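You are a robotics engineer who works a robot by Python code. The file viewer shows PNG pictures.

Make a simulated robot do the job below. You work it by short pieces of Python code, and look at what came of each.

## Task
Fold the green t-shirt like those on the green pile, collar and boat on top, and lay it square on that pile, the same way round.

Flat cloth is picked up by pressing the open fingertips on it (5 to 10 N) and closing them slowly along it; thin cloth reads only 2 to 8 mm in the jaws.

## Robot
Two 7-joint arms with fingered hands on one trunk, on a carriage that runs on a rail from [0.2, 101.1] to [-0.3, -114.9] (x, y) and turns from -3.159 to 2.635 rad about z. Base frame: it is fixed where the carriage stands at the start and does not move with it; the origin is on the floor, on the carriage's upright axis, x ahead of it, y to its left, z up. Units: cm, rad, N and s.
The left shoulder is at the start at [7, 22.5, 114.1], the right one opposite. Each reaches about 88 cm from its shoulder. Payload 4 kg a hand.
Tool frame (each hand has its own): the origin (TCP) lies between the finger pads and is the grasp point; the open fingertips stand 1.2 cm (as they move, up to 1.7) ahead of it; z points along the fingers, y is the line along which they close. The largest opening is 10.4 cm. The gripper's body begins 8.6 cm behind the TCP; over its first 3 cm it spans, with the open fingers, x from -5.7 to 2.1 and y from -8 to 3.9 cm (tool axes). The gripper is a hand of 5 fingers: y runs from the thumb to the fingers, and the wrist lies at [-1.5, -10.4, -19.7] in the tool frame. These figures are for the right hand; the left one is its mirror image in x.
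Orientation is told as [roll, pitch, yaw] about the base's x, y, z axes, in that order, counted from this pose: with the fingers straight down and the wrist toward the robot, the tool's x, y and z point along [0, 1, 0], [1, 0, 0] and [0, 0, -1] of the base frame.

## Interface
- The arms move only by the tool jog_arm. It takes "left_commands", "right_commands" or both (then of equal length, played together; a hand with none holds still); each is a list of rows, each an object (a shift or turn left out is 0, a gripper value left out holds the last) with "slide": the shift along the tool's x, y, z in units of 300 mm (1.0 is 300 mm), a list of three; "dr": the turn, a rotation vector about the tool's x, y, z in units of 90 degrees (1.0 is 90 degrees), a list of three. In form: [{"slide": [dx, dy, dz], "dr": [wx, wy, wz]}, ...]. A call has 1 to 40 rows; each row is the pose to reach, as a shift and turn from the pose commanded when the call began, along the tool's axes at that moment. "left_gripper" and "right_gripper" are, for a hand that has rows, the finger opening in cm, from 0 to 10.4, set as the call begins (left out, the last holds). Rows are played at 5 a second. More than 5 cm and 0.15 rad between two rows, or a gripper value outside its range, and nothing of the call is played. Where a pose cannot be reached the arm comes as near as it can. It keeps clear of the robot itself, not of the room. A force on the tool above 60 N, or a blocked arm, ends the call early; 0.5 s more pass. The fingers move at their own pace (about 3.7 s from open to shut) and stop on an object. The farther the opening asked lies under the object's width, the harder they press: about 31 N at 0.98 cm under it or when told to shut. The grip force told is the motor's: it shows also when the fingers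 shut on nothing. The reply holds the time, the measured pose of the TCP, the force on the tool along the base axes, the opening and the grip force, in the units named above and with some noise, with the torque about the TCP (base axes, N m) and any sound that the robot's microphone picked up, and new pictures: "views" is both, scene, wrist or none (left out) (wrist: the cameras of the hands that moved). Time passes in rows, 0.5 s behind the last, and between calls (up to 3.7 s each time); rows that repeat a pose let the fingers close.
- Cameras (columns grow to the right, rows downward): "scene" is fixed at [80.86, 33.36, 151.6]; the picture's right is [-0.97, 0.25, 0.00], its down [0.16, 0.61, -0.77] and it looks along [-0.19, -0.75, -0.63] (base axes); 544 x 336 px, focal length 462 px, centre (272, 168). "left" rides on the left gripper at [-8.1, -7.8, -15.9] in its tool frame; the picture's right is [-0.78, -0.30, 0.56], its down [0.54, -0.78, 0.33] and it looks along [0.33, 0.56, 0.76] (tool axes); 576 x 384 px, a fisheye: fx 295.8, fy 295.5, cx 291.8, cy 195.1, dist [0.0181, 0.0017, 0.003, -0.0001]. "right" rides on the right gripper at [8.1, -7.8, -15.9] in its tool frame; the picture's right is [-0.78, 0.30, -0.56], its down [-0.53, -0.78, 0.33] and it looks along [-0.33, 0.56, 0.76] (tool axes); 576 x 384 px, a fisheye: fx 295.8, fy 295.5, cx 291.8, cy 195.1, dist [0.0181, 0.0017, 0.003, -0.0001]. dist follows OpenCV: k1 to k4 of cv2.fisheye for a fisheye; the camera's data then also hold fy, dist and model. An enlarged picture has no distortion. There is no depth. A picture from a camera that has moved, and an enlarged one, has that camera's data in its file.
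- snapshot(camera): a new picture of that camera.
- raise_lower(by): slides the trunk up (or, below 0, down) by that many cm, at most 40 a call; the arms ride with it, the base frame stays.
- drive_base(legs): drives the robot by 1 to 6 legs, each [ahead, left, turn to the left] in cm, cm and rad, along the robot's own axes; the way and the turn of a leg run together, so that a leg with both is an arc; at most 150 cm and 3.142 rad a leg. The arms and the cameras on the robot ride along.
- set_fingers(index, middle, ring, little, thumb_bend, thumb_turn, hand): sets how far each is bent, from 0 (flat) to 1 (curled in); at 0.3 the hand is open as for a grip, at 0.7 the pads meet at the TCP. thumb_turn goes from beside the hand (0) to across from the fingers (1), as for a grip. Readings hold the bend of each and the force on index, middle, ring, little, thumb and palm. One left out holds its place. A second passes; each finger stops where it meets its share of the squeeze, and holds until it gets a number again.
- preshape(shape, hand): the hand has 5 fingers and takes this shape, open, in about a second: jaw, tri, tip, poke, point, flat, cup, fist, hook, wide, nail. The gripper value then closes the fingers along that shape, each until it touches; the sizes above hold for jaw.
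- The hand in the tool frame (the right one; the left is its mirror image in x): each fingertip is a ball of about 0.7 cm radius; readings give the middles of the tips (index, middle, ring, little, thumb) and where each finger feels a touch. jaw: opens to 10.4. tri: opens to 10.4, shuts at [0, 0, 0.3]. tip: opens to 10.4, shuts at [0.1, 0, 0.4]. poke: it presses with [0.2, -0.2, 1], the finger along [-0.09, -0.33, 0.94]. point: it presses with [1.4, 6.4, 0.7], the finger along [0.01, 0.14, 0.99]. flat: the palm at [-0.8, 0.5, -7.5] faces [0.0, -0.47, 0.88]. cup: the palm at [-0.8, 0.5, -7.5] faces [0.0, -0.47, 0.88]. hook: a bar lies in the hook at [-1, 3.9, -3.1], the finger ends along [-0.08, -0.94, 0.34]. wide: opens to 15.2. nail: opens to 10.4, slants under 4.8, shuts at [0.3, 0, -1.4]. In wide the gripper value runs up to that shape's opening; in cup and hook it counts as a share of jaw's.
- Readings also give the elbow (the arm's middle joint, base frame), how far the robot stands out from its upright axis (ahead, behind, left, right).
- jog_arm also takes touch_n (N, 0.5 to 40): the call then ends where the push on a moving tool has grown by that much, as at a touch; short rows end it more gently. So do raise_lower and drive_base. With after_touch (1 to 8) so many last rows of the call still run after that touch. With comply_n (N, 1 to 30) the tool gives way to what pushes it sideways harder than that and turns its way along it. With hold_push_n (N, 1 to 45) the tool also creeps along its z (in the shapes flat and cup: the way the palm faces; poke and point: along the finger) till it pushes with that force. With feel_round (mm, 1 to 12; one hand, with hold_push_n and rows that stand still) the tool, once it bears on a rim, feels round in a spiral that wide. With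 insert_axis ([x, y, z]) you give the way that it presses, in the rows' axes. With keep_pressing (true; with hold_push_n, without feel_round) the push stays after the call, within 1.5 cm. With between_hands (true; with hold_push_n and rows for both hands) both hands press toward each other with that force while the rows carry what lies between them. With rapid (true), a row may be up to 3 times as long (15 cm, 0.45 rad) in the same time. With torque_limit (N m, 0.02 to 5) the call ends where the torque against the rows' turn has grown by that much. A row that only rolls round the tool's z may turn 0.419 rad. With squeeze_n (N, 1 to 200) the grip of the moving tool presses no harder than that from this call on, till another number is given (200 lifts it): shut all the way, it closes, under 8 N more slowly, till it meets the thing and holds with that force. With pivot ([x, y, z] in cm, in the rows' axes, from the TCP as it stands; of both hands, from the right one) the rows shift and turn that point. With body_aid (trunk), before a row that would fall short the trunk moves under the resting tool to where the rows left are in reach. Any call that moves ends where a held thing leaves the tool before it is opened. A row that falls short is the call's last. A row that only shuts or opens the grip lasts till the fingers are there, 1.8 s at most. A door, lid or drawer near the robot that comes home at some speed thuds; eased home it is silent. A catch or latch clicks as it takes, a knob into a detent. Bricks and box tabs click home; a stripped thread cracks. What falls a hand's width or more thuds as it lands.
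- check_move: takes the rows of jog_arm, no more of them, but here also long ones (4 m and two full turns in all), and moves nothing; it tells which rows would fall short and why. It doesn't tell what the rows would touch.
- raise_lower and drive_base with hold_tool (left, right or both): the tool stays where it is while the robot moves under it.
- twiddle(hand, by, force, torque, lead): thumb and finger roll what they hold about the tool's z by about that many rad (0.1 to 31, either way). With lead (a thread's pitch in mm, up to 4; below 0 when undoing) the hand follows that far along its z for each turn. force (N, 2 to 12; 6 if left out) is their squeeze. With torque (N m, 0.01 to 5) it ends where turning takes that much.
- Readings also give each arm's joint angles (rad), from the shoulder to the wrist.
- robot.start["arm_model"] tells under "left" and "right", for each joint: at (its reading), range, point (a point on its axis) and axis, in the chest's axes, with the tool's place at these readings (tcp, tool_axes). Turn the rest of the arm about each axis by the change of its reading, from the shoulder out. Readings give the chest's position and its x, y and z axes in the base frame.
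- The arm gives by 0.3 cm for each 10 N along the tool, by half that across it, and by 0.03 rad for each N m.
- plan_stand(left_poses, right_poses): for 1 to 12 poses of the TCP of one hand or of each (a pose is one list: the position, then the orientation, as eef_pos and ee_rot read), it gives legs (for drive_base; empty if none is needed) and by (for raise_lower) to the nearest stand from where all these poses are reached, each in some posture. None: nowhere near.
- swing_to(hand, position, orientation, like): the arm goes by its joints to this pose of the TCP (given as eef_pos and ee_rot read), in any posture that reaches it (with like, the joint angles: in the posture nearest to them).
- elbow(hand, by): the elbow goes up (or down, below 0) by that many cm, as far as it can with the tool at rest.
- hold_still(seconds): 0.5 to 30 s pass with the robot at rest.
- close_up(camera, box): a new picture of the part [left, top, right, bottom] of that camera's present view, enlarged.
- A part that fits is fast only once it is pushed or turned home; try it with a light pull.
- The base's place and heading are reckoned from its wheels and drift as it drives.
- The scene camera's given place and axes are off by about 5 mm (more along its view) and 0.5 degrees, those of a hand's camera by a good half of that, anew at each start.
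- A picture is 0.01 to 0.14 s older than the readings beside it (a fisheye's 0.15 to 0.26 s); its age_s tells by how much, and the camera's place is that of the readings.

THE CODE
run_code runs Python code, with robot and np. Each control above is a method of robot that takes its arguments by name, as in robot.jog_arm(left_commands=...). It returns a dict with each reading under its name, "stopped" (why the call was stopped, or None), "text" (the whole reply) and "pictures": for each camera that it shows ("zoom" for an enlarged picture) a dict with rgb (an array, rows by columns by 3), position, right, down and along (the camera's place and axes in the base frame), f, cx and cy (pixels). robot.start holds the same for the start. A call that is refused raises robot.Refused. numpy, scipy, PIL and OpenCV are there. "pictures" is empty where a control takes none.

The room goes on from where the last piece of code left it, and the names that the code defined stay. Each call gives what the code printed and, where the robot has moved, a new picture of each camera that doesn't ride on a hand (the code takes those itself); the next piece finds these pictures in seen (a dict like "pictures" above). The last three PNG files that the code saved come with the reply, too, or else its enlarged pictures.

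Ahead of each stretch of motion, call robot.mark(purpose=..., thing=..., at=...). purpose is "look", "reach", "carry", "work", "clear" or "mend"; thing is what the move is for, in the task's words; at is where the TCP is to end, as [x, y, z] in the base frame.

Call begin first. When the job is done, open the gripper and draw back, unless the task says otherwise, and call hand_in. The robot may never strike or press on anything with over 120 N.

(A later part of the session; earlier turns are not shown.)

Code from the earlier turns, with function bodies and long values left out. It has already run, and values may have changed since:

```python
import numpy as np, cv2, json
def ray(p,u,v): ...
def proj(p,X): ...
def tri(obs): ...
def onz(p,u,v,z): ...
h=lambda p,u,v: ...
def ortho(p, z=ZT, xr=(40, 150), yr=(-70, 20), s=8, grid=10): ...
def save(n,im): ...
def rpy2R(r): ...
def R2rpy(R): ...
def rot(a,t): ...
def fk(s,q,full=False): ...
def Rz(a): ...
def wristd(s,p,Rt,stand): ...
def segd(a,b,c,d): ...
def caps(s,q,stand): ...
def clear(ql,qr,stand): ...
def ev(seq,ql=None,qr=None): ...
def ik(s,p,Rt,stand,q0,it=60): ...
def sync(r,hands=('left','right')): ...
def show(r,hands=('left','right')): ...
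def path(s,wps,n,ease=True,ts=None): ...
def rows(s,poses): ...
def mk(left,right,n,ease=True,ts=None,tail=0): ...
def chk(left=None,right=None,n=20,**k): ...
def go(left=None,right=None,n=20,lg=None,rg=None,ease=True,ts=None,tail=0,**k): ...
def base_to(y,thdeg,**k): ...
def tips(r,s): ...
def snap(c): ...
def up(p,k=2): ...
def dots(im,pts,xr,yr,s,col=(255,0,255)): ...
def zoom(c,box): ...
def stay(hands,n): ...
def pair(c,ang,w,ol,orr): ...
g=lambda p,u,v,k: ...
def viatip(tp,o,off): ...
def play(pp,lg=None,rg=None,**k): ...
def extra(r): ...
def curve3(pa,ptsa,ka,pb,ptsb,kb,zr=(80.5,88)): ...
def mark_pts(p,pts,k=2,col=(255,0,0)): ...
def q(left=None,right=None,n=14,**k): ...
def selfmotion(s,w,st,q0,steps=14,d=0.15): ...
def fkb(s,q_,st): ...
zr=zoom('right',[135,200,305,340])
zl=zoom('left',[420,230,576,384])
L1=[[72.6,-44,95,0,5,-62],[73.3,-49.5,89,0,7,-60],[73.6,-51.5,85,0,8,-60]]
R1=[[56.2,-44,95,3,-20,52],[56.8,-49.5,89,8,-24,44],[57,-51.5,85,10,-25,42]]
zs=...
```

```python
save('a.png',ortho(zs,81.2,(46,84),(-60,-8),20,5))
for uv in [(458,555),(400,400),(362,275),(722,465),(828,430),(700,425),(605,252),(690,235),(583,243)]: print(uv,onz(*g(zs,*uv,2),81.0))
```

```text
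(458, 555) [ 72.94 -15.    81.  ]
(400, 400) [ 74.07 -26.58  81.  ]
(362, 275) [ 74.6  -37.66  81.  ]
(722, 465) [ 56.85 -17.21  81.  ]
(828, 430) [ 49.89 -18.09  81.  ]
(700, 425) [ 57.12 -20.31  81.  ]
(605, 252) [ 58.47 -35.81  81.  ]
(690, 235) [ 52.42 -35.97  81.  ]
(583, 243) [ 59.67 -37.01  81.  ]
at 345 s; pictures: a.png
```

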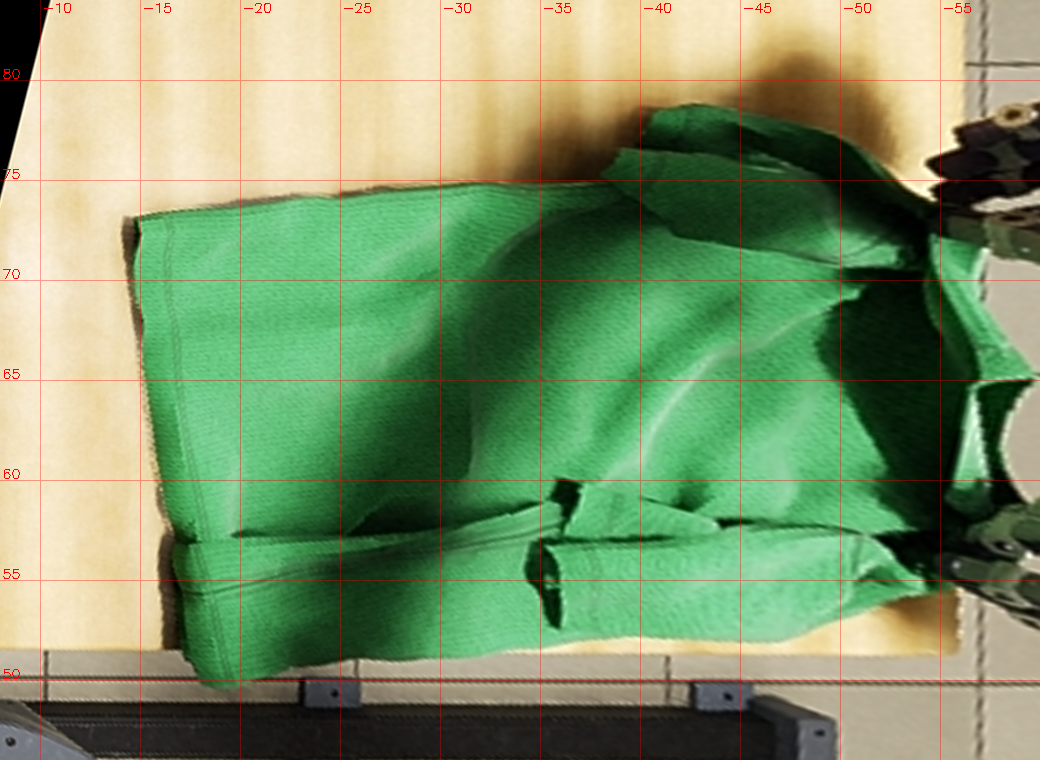

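```python
L1=[[73.8,-50.5,87.5,0,8,-60]];R1=[[57.2,-50.5,87.5,10,-25,42]]
r=go(left=L1,right=R1,n=4)
robot.mark(purpose='clear',thing='green t-shirt',at=[73,-35,97])
r=play(stay(['left','right'],4),lg=4.2,rg=4.2)
L2=[[73.5,-48,93,0,3,-56],[72,-28,96,0,-5,-35]];R2=[[57.5,-51,93,6,-22,38],[64,-50,99,0,-12,20]]
if q(L2,R2,n=14):
    r=go(left=L2,right=R2,n=14)
zs=zoom('scene',[170,130,380,336]);pl=snap('left');pr=snap('right')
save('a.png',up(zs,2));save('b.png',up(pl,2));save('c.png',up(pr,2))
```

```text
t 346.3 stopped None base [-0.13, -35.92, -0.241] chest [-0.11, -35.93, 114.12]
  left [73.81, -50.39, 87.5] [ -0.2   7.9 -60.1] F [-1.1, -0.5, 0.6] w 0.0 g 30.8 ff [0.0, 0.1, 0.0, 0.0, 0.0, 0.0] el [44.0, -26.4, 108.6]
  right [57.23, -50.44, 87.51] [ 10.  -25.   42.2] F [0.4, 1.0, -0.5] w 0.0 g 31.0 ff [0.0, 0.0, 0.1, 0.0, 0.0, 0.0] el [21.01, -83.9, 101.0]
  >> left joints allow a turn about the tool's z of: [0.0, -1.396]
  >> right joints allow a turn about the tool's z of: [0.0, -2.618]
t 348.2 stopped None base [-0.13, -35.92, -0.241] chest [-0.1, -35.94, 114.12]
  left [73.81, -50.41, 87.49] [ -0.2   7.9 -60.2] F [-0.5, -0.4, 0.5] w 4.27 g 0.1 ff [0.1, 0.0, 0.1, 0.1, 0.1, 0.0] el [44.0, -26.4, 108.6]
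  right [57.23, -50.46, 87.5] [ 10.  -25.1  42.1] F [0.2, 0.8, -0.1] w 4.3 g 0.0 ff [0.1, 0.1, 0.0, 0.1, 0.1, 0.0] el [21.0, -83.9, 100.9]
  >> left_mean force: [-0.78, -0.38, 0.52]
  >> right_mean force: [0.25, 0.67, -0.5]
  >> left joints allow a turn about the tool's z of: [0.0, -1.396]
  >> right joints allow a turn about the tool's z of: [0.0, -2.618]
    ['every row is in reach']
t 351.5 stopped None base [-0.13, -35.93, -0.241] chest [-0.11, -35.94, 114.14]
  left [71.98, -27.87, 96.02] [  0.1  -5.3 -34.9] F [-0.7, 0.3, 0.1] w 4.27 g 0.0 ff [0.0, 0.0, 0.0, 0.0, 0.1, 0.0] el [40.3, 0.9, 105.0]
  right [64.03, -49.94, 99.0] [ -0.1 -12.   20.1] F [-0.3, 0.4, -0.6] w 4.3 g 0.1 ff [0.1, 0.0, 0.0, 0.0, 0.0, 0.0] el [29.1, -78.7, 109.9]
  >> left joints allow a turn about the tool's z of: [1.571, -2.618]
  >> right joints allow a turn about the tool's z of: [2.443, -1.745]
at 352 s; pictures: scene, a.png, b.png, c.png
```

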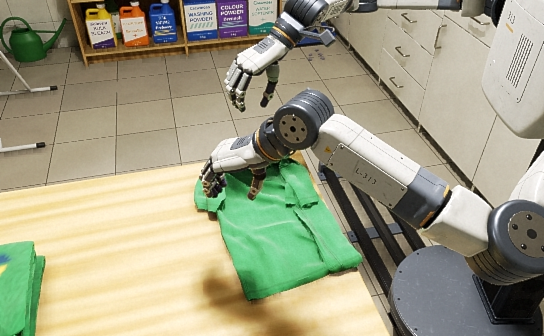

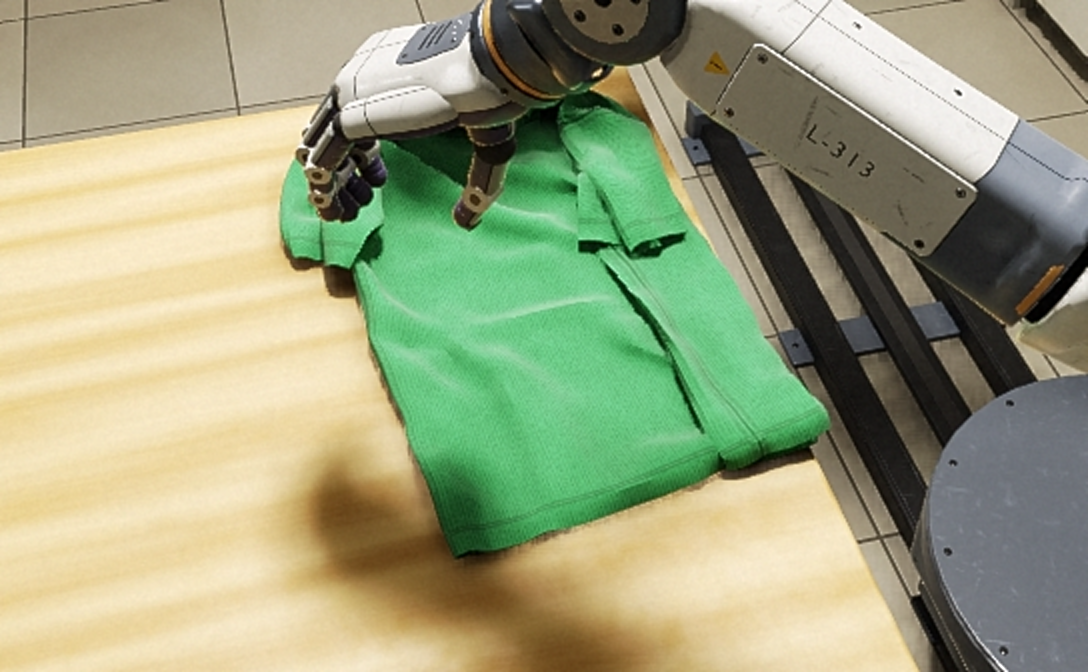

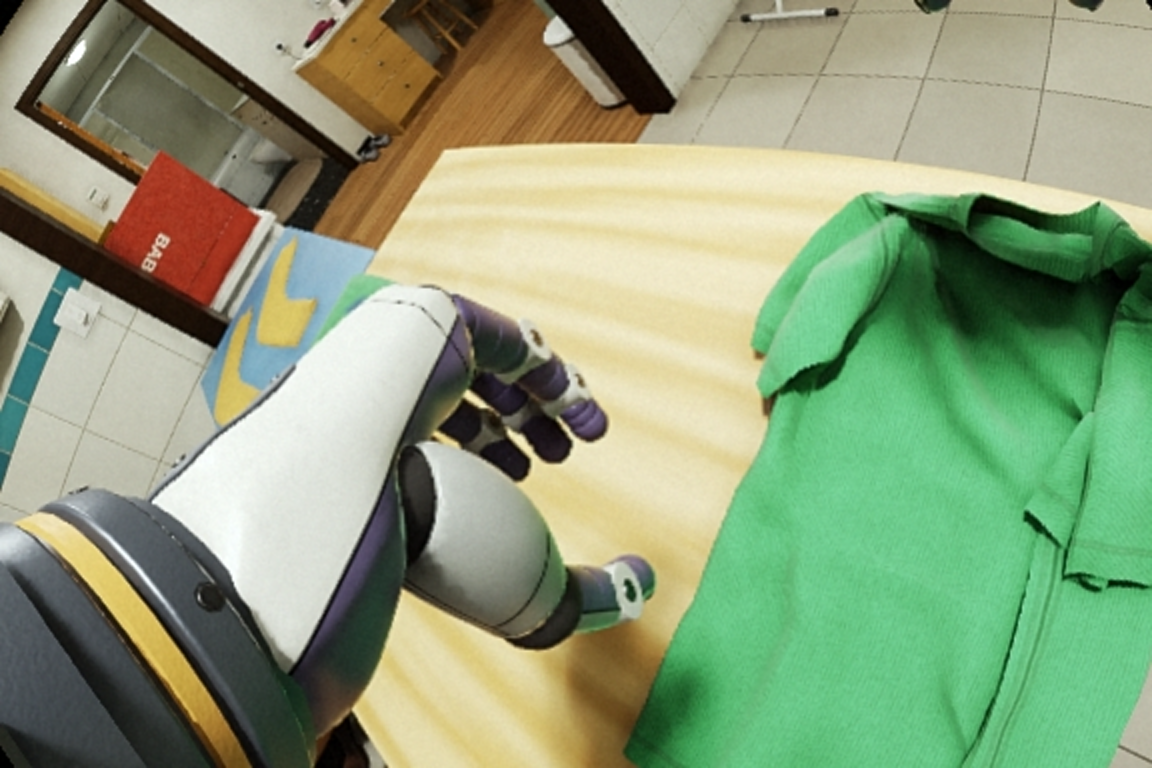

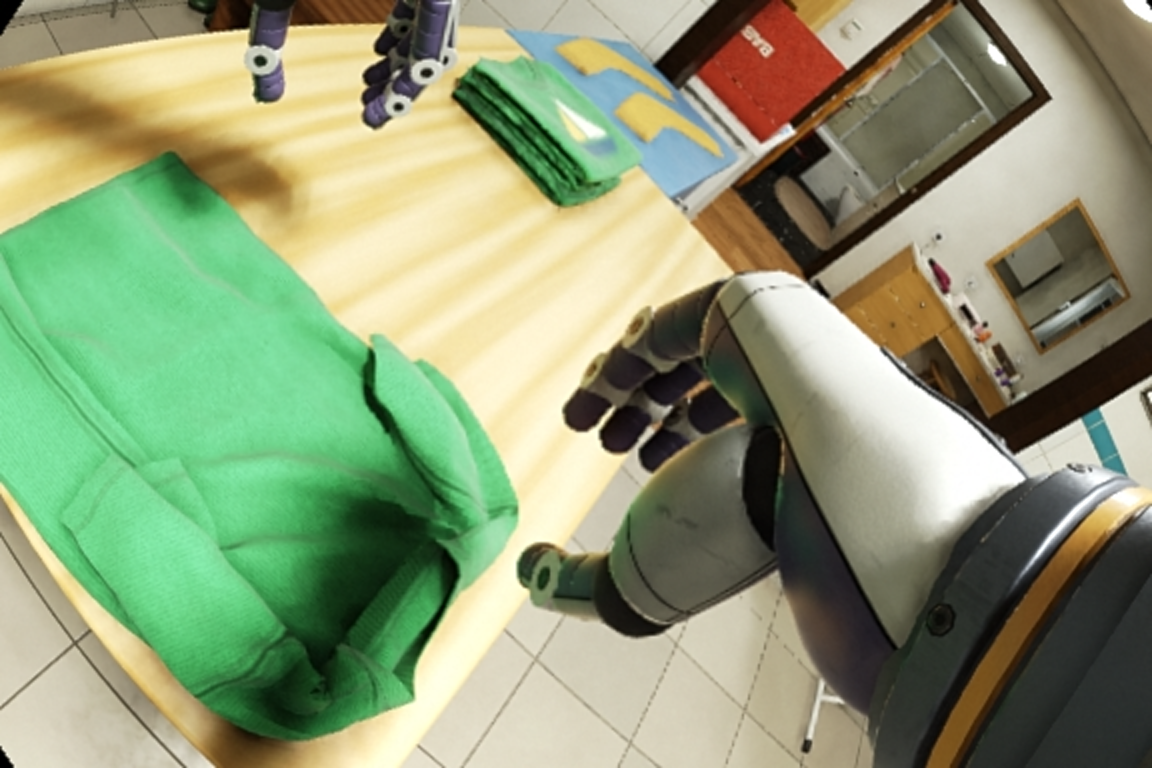

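```python
zl=zoom('left',[365,70,576,240]);zr=zoom('right',[60,160,280,384])
save('a.png',up(zl,2));save('b.png',up(zr,2))
save('c.png',np.hstack([ortho(zl,82,(48,84),(-60,-30),18,5),ortho(zr,82,(48,84),(-60,-30),18,5)]))
```

```text
at 352 s; pictures: a.png, b.png, c.png
```

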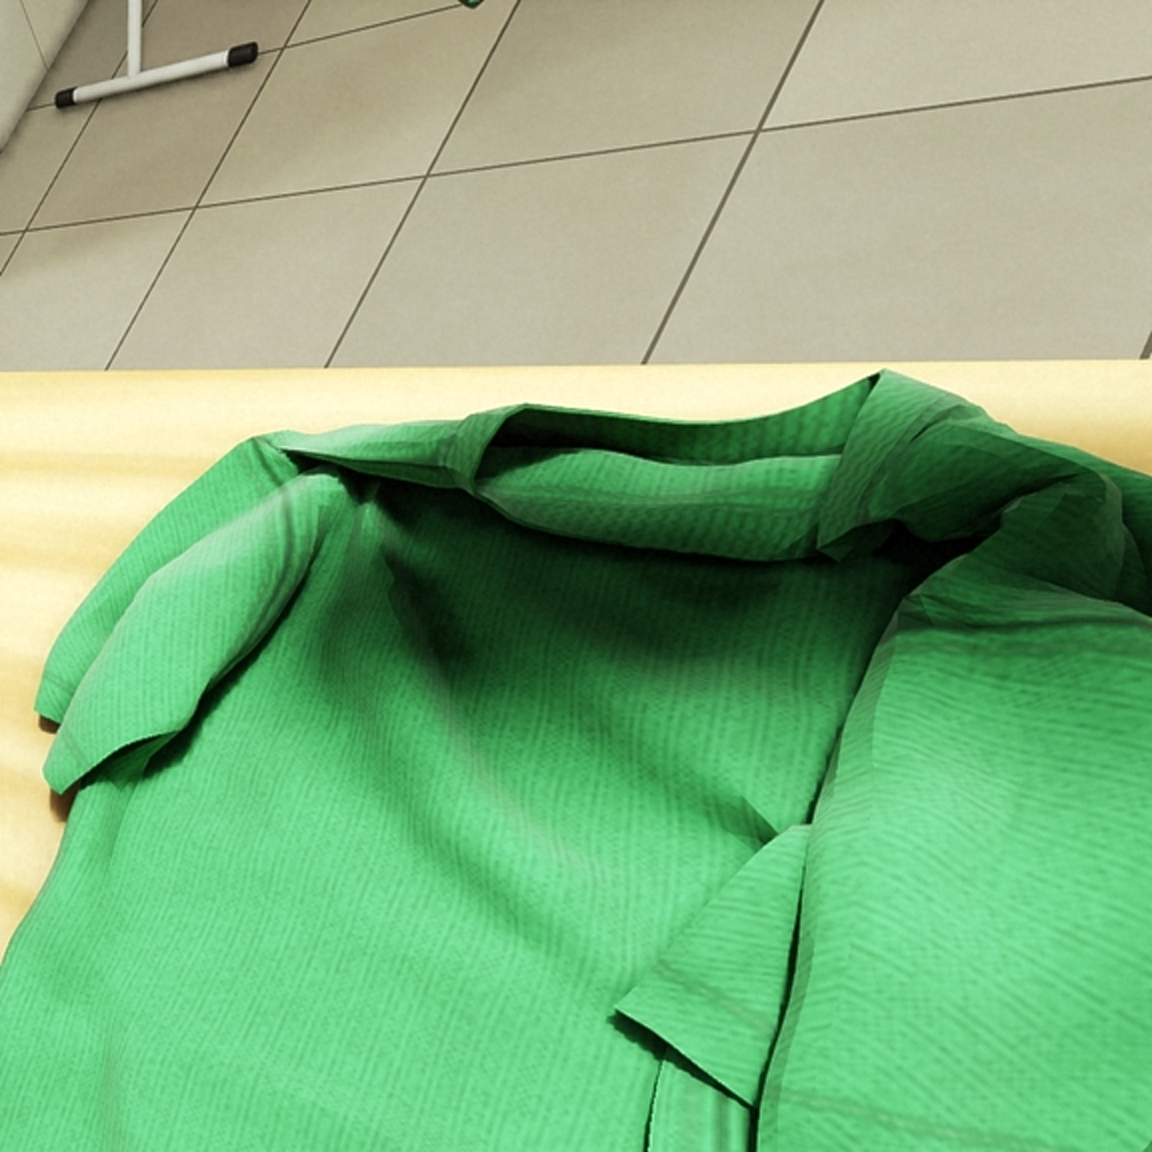

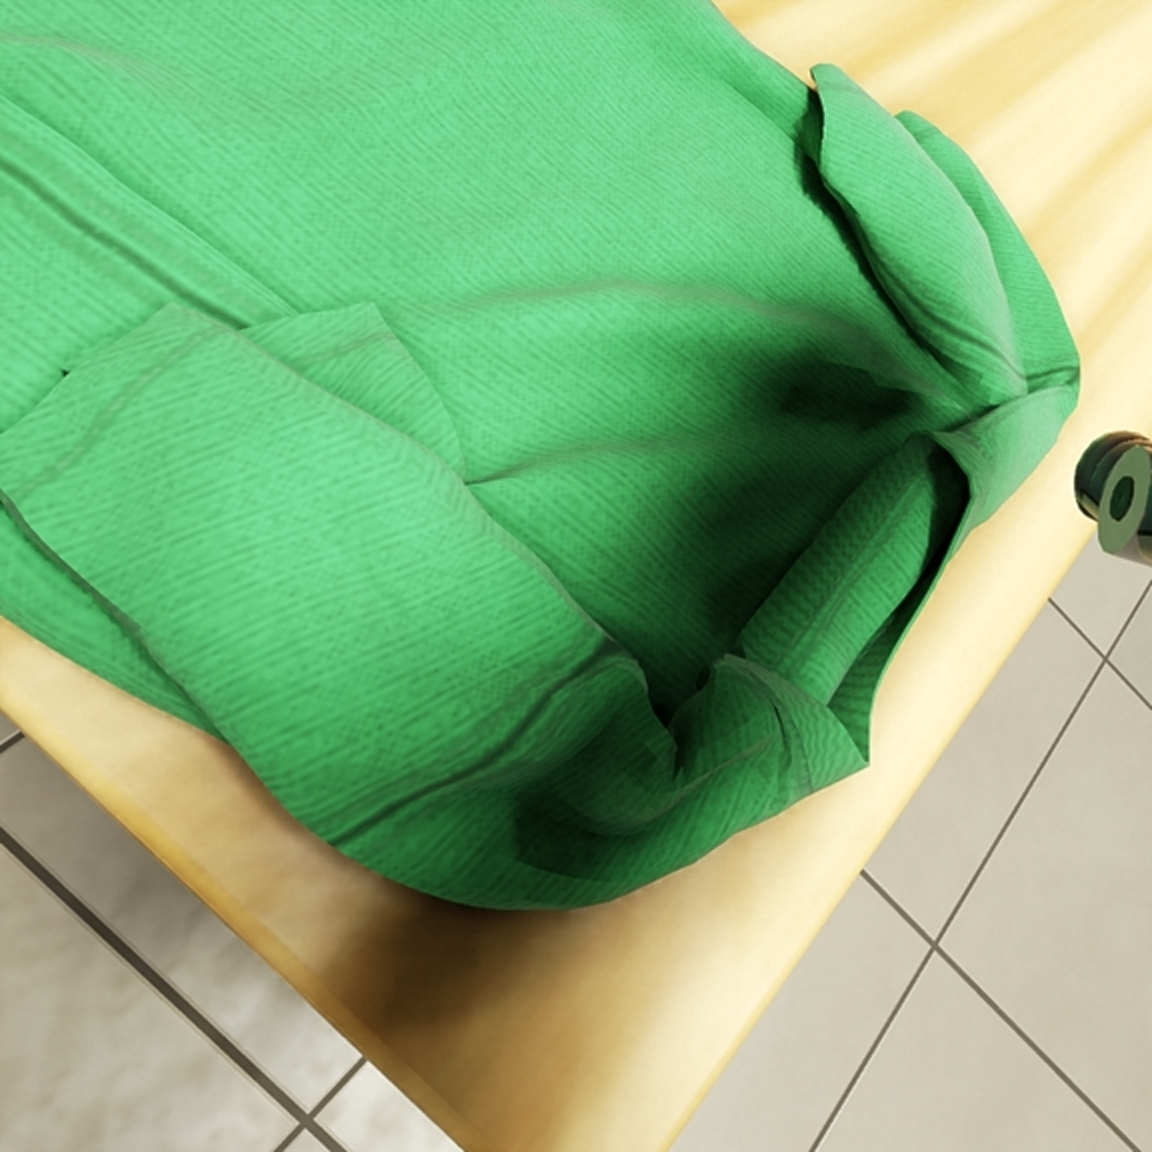

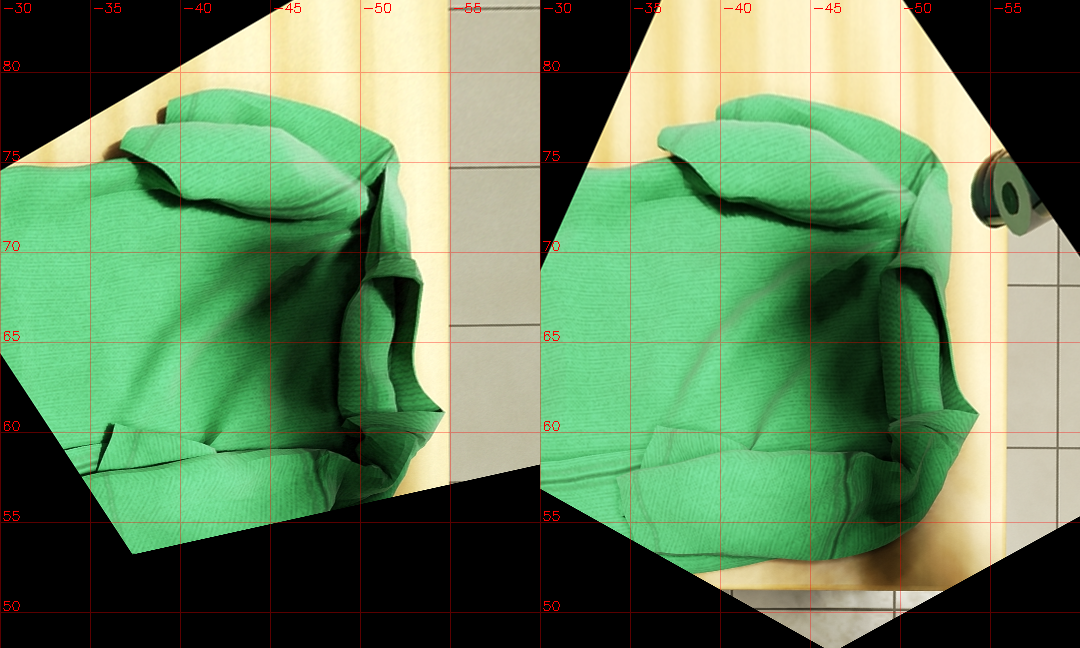

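```python
print('collar',tri([g(zl,884,371,2),g(zr,866,768,2)]),tri([g(zl,472,489,2),g(zr,918,434,2)]),tri([g(zl,820,549,2),g(zr,715,658,2)]),tri([g(zl,252,438,2),g(zr,1078,378,2)]))
print('cuff',tri([g(zl,36,712,2),g(zr,905,112,2)]),tri([g(zl,58,792,2),g(zr,818,66,2)]))
print('hem corner',tri([g(pl,624,750,2),g(pr,175,152,2)]))
robot.mark(purpose='reach',thing='green t-shirt, far hem corner',at=[71.6,-17,81.4])
r=base_to(-35.93,0)
LA=[[71,-15.5,89,0,-2,-12],[71.5,-16.8,84,0,0,-8]]
RA=[[64.8,-40,93,0,-6,18],[64.3,-44.5,87,0,0,8]]
if q(LA,RA,n=12):
    r=go(left=LA,right=RA,n=12,rg=8)
    TL=tips(r,'left');TR=tips(r,'right');print(TL.round(1),TR.round(1))
    zl=zoom('left',[240,130,520,384]);zr=zoom('right',[100,110,400,384])
    pts=[[t[0],t[1],81.0] for t in TL[[0,1,2,4]]]+[[t[0],t[1],81.0] for t in TR[[0,1,2,4]]]
    save('a.png',mark_pts(zl,pts));save('b.png',mark_pts(zr,pts))
```

```text
collar (array([ 60.98, -54.39,  82.16]), [0.12, 0.12]) (array([ 67.86, -48.89,  83.85]), [0.07, 0.07]) (array([ 60.55, -49.4 ,  81.56]), [0.22, 0.22]) (array([ 76.12, -52.23,  81.21]), [0.2, 0.2])
cuff (array([ 78.93, -39.64,  80.9 ]), [0.05, 0.05]) (array([ 75.87, -36.66,  82.32]), [0.13, 0.13])
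hem corner (array([ 72.61, -15.56,  81.63]), [0.13, 0.13])
t 352.9 stopped None base [-0.16, -35.74, 0.001] chest [-0.09, -36.03, 114.14]
  left [68.02, -11.09, 95.99] [  0.1  -5.2 -21.2] F [-0.7, -0.2, -0.1] w 4.27 g 0.0 ff [0.1, 0.0, 0.0, 0.1, 0.0, 0.1] el [30.4, 9.4, 104.9]
  right [65.52, -34.36, 98.99] [  0.  -12.1  33.9] F [0.0, 0.0, -0.6] w 4.3 g 0.0 ff [0.0, 0.0, 0.1, 0.1, 0.0, 0.0] el [38.4, -70.6, 109.9]
    ['every row is in reach']
t 355.7 stopped None base [-0.16, -35.73, 0.003] chest [-0.09, -35.93, 114.19]
  left [71.46, -16.72, 83.99] [ 0.   0.1 -8. ] F [-0.9, -0.1, 0.6] w 4.27 g 0.1 ff [0.1, 0.0, 0.0, 0.1, 0.0, 0.1] el [33.8, 2.3, 100.5]
  right [64.3, -44.38, 87.02] [-0.3  0.   8.2] F [0.2, 0.7, 0.1] w 7.84 g 0.0 ff [0.1, 0.0, 0.0, 0.0, 0.0, 0.0] el [36.1, -73.7, 105.7]
  >> left joints allow a turn about the tool's z of: [1.222, -1.745]
  >> right joints allow a turn about the tool's z of: [2.094, -2.094]
[[ 74.2 -17.7  83.6]
 [ 74.5 -16.   83.6]
 [ 74.7 -14.3  84.1]
 [ 75.1 -12.9  85.2]
 [ 68.6 -16.4  83.7]] [[ 68.9 -43.2  86.7]
 [ 69.2 -44.9  86.6]
 [ 69.3 -46.5  86.9]
 [ 69.7 -48.   88.6]
 [ 59.5 -45.1  86.7]]
at 356 s; pictures: scene, a.png, b.png
```

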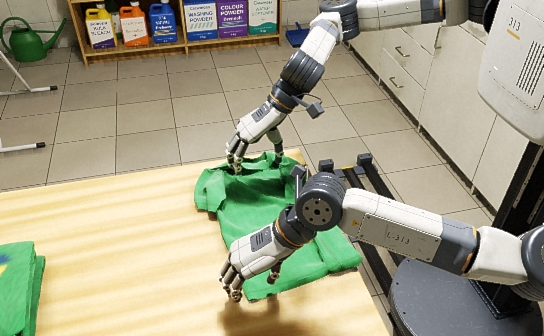

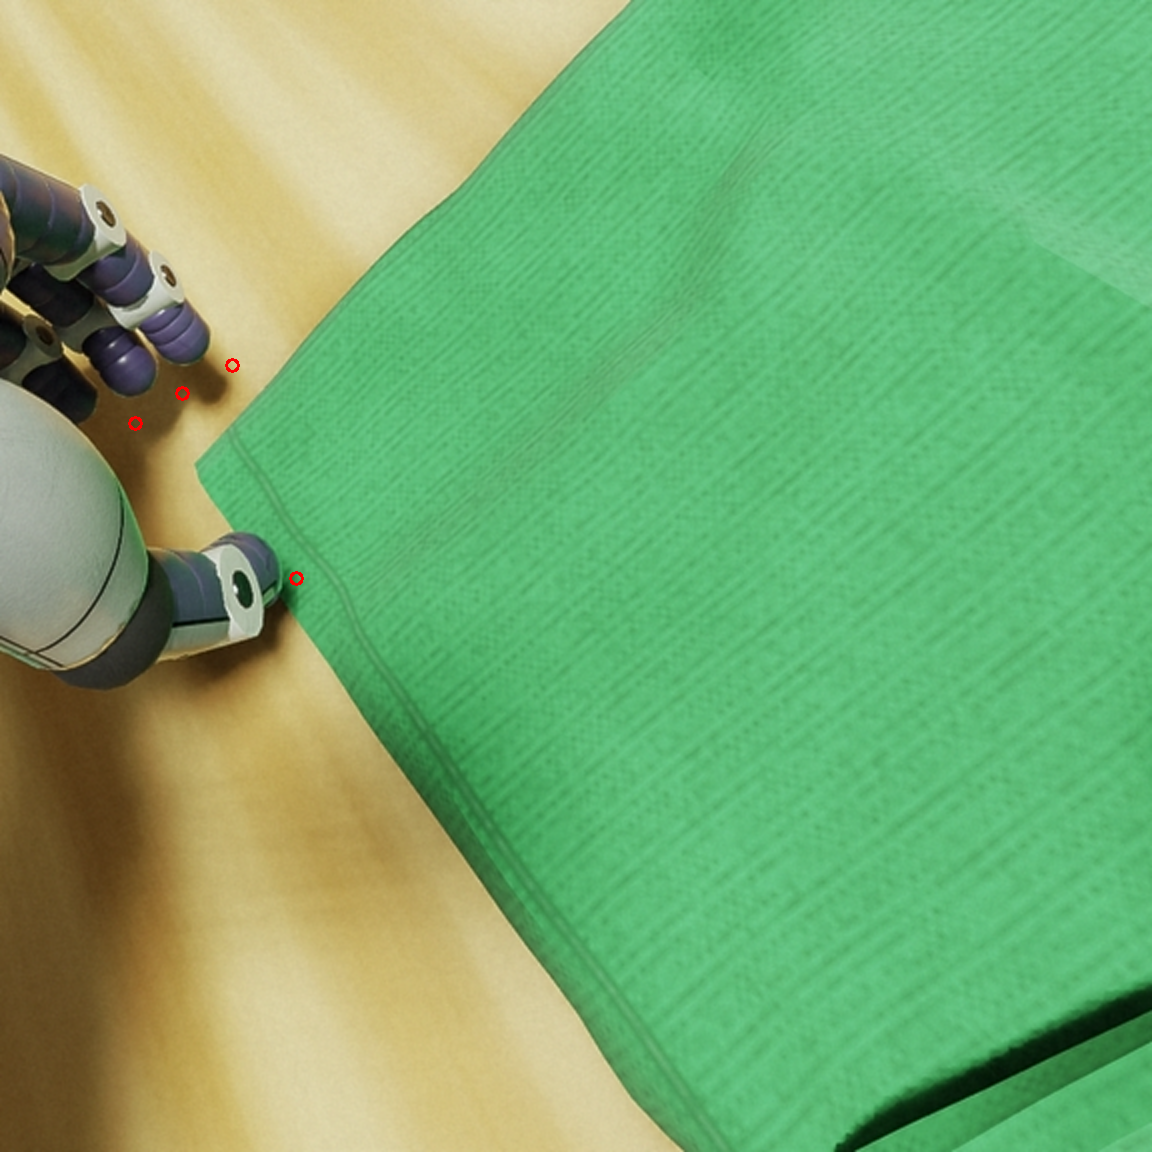

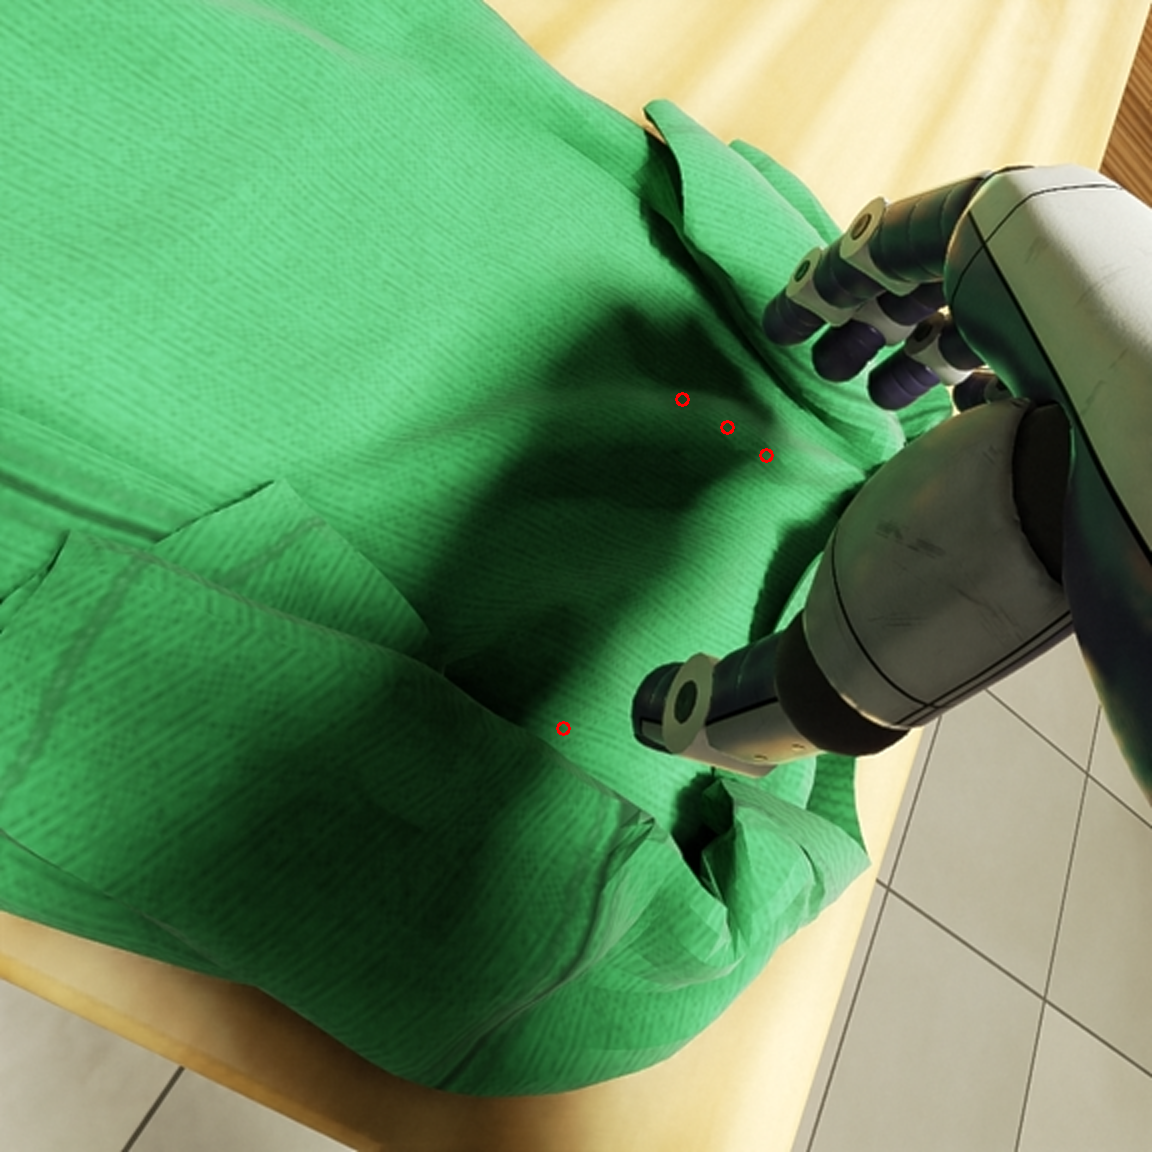

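```python
r=go(left=[[71.9,-18.0,81.6,0,0,-8]],right=[[64.9,-44.2,82.0,0,0,8]],n=7)
r=play(stay(['left'],4),hold_push_n=6)
r=play(stay(['left'],10),lg=0,hold_push_n=6)
robot.mark(purpose='mend',thing='green t-shirt, straighten it and brush out the collar',at=[76.3,-14.3,82.4])
L1=[[72.5,-17.6,82.3,0,0,-8],[75,-15.4,82.4,0,0,-8],[76.3,-14.3,82.4,0,0,-8],[76.3,-14.3,82.4,0,0,-8]]
R1=[[64.9,-46,81.95,0,0,8],[64.7,-50.5,81.95,0,0,8],[64.5,-54.5,82.1,0,0,8],[65,-55,87,0,0,8]]
if q(L1,R1,n=18,ts=[.18,.5,.78,1]):
    r=go(left=L1,right=R1,n=18,ts=[.18,.5,.78,1])
    zs=zoom('scene',[170,130,380,336]);pl=snap('left');zr=zoom('right',[20,60,400,384])
    save('a.png',up(zs,2));save('b.png',up(pl,2));save('c.png',up(zr,2))
```

```text
t 357.5 stopped None base [-0.16, -35.73, 0.003] chest [-0.11, -35.94, 114.22]
  left [71.85, -17.88, 81.57] [ 0.   0.1 -8. ] F [-0.9, -0.2, 0.5] w 4.27 g 0.1 ff [0.0, 0.0, 0.0, 0.0, 0.1, 0.0] el [34.0, 1.1, 99.6]
  right [64.94, -44.1, 82.05] [-0.3  0.   8.2] F [0.0, 0.6, -0.3] w 7.84 g 0.0 ff [0.0, 0.0, 0.0, 0.0, 0.0, 0.1] el [35.9, -72.8, 103.6]
  >> left joints allow a turn about the tool's z of: [1.222, -1.571]
  >> right joints allow a turn about the tool's z of: [1.92, -1.92]
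t 358.7 stopped None base [-0.16, -35.73, 0.003] chest [-0.19, -35.95, 114.23]
  left [71.85, -17.93, 81.36] [ 0.   0.1 -8. ] F [-1.4, -0.2, 6.0] w 4.3 g 0.1 ff [0.1, 0.1, 0.0, 0.1, 0.0, 0.0] el [34.1, 0.9, 99.5]
  >> left_mean force: [-1.11, -0.18, 3.51]
  >> right_mean force: [0.1, 0.42, -0.37]
  >> left joints allow a turn about the tool's z of: [1.222, -1.571]
t 362.9 stopped None base [-0.16, -35.73, 0.003] chest [-0.2, -35.96, 114.22]
  left [71.9, -17.97, 81.41] [ 0.  0. -8.] F [-2.2, -0.5, 5.7] w 0.0 g 31.2 ff [0.0, 0.0, 0.0, 0.1, 0.1, 0.0] el [34.1, 0.9, 99.5]
  >> left_mean force: [-2.02, -0.51, 5.66]
  >> right_mean force: [0.01, 0.29, -0.3]
  >> left joints allow a turn about the tool's z of: [1.222, -1.571]
    ['every row is in reach']
t 366.9 stopped None base [-0.16, -35.73, 0.003] chest [-0.11, -35.94, 114.09]
  left [76.26, -14.19, 81.96] [ 0.   0.1 -8. ] F [-0.8, -0.4, 0.2] w 0.0 g 31.3 ff [0.1, 0.1, 0.0, 0.0, 0.1, 0.0] el [35.8, -0.9, 101.2]
  right [64.96, -54.95, 87.05] [-0.3 -0.1  8.2] F [-0.1, 0.2, -0.3] w 7.84 g 0.1 ff [0.0, 0.1, 0.0, 0.1, 0.0, 0.0] el [31.9, -80.3, 106.6]
  >> left joints allow a turn about the tool's z of: [0.698, -1.222]
  >> right joints allow a turn about the tool's z of: [2.443, -2.094]
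at 367 s; pictures: scene, a.png, b.png, c.png
```

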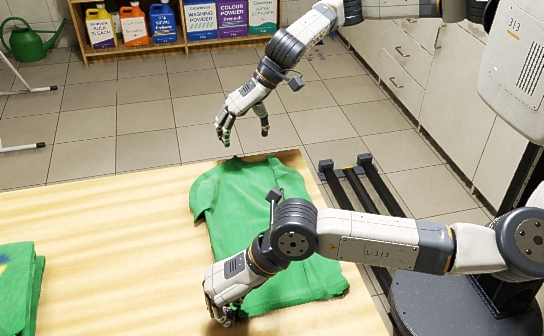

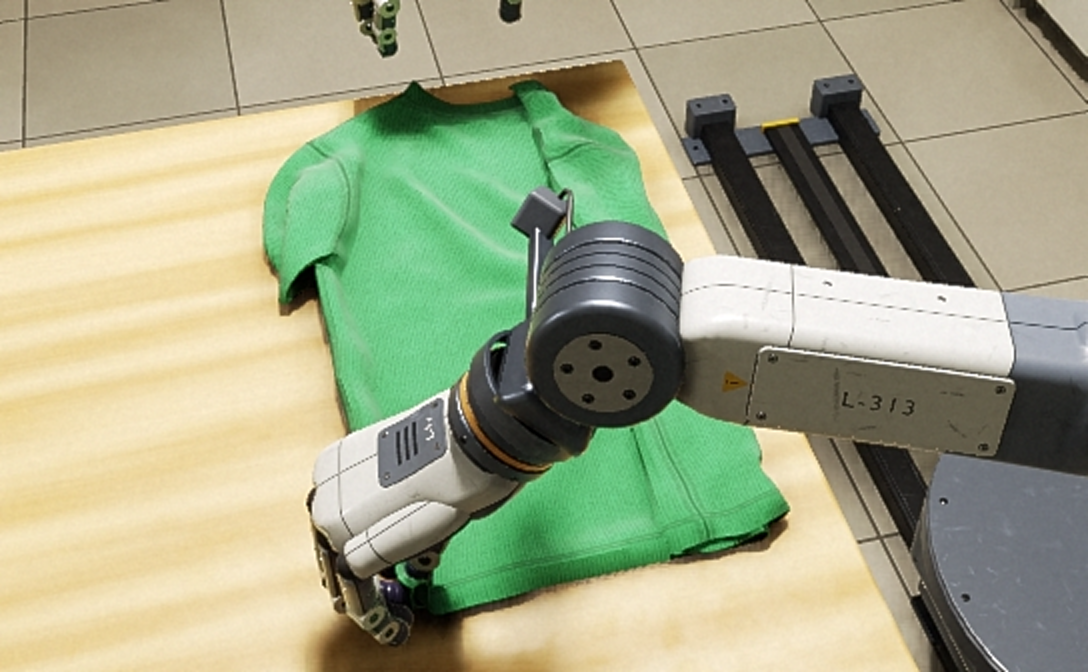

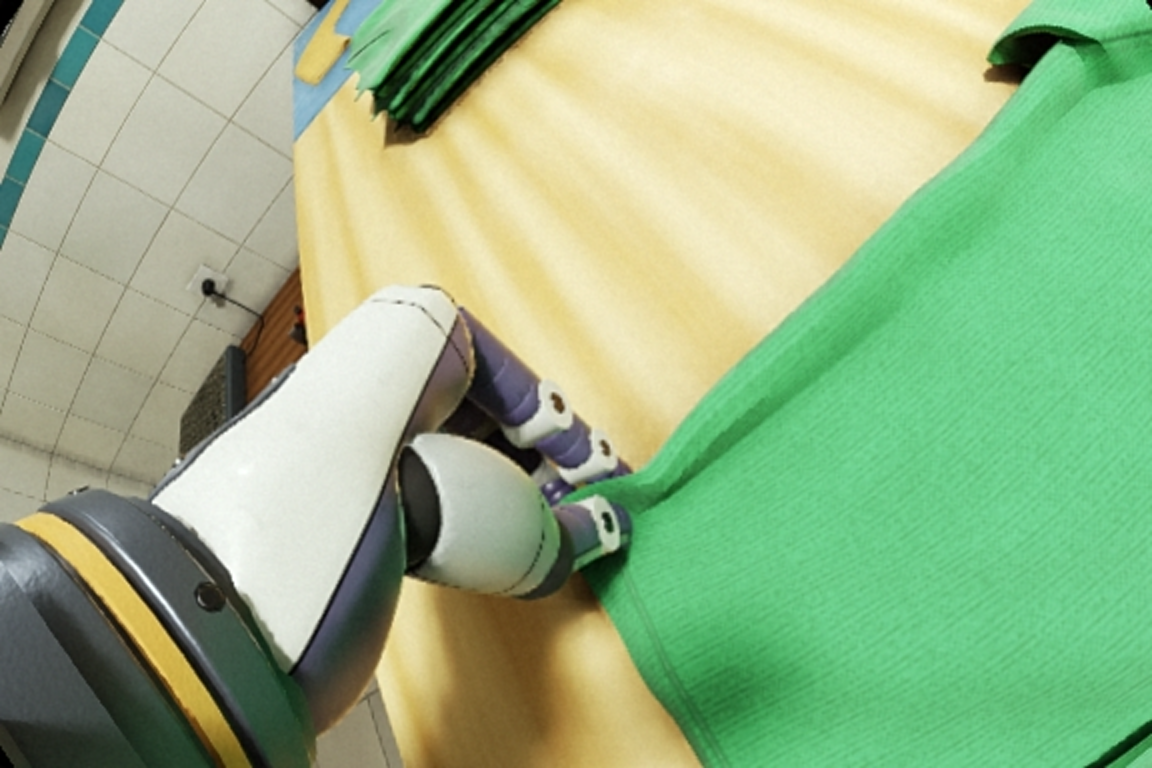

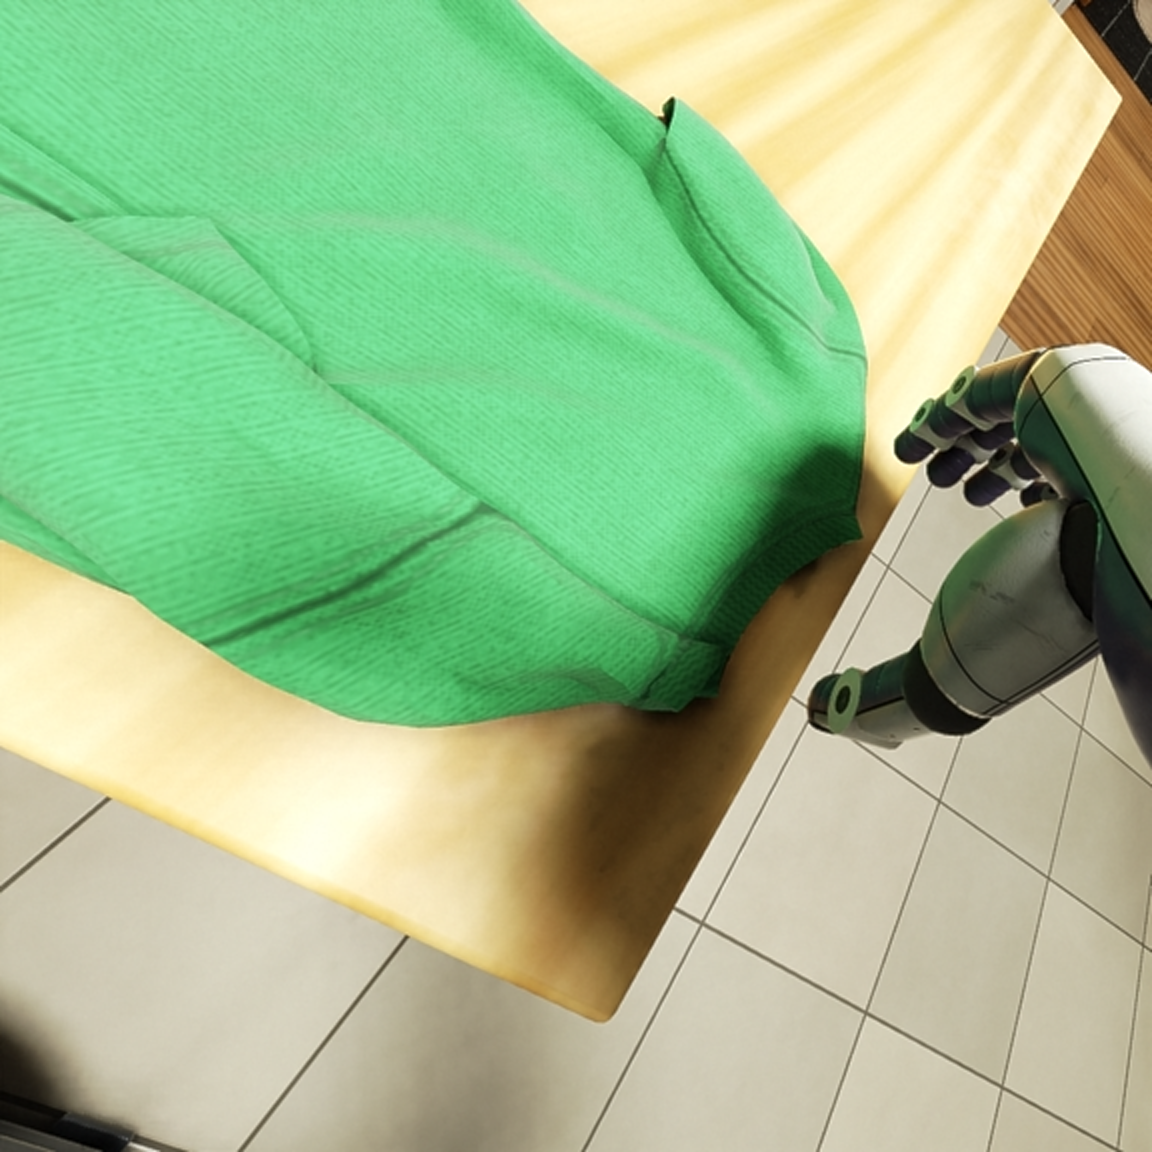

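```python
a=ortho(zs,81.3,(48,88),(-58,-8),18,5);b=ortho(zr,81.3,(48,88),(-58,-8),18,5)
save('a.png',a);save('b.png',b)
zs2=zoom('scene',[180,145,250,230]);save('c.png',up(zs2,2))
```

```text
at 367 s; pictures: a.png, b.png, c.png
```

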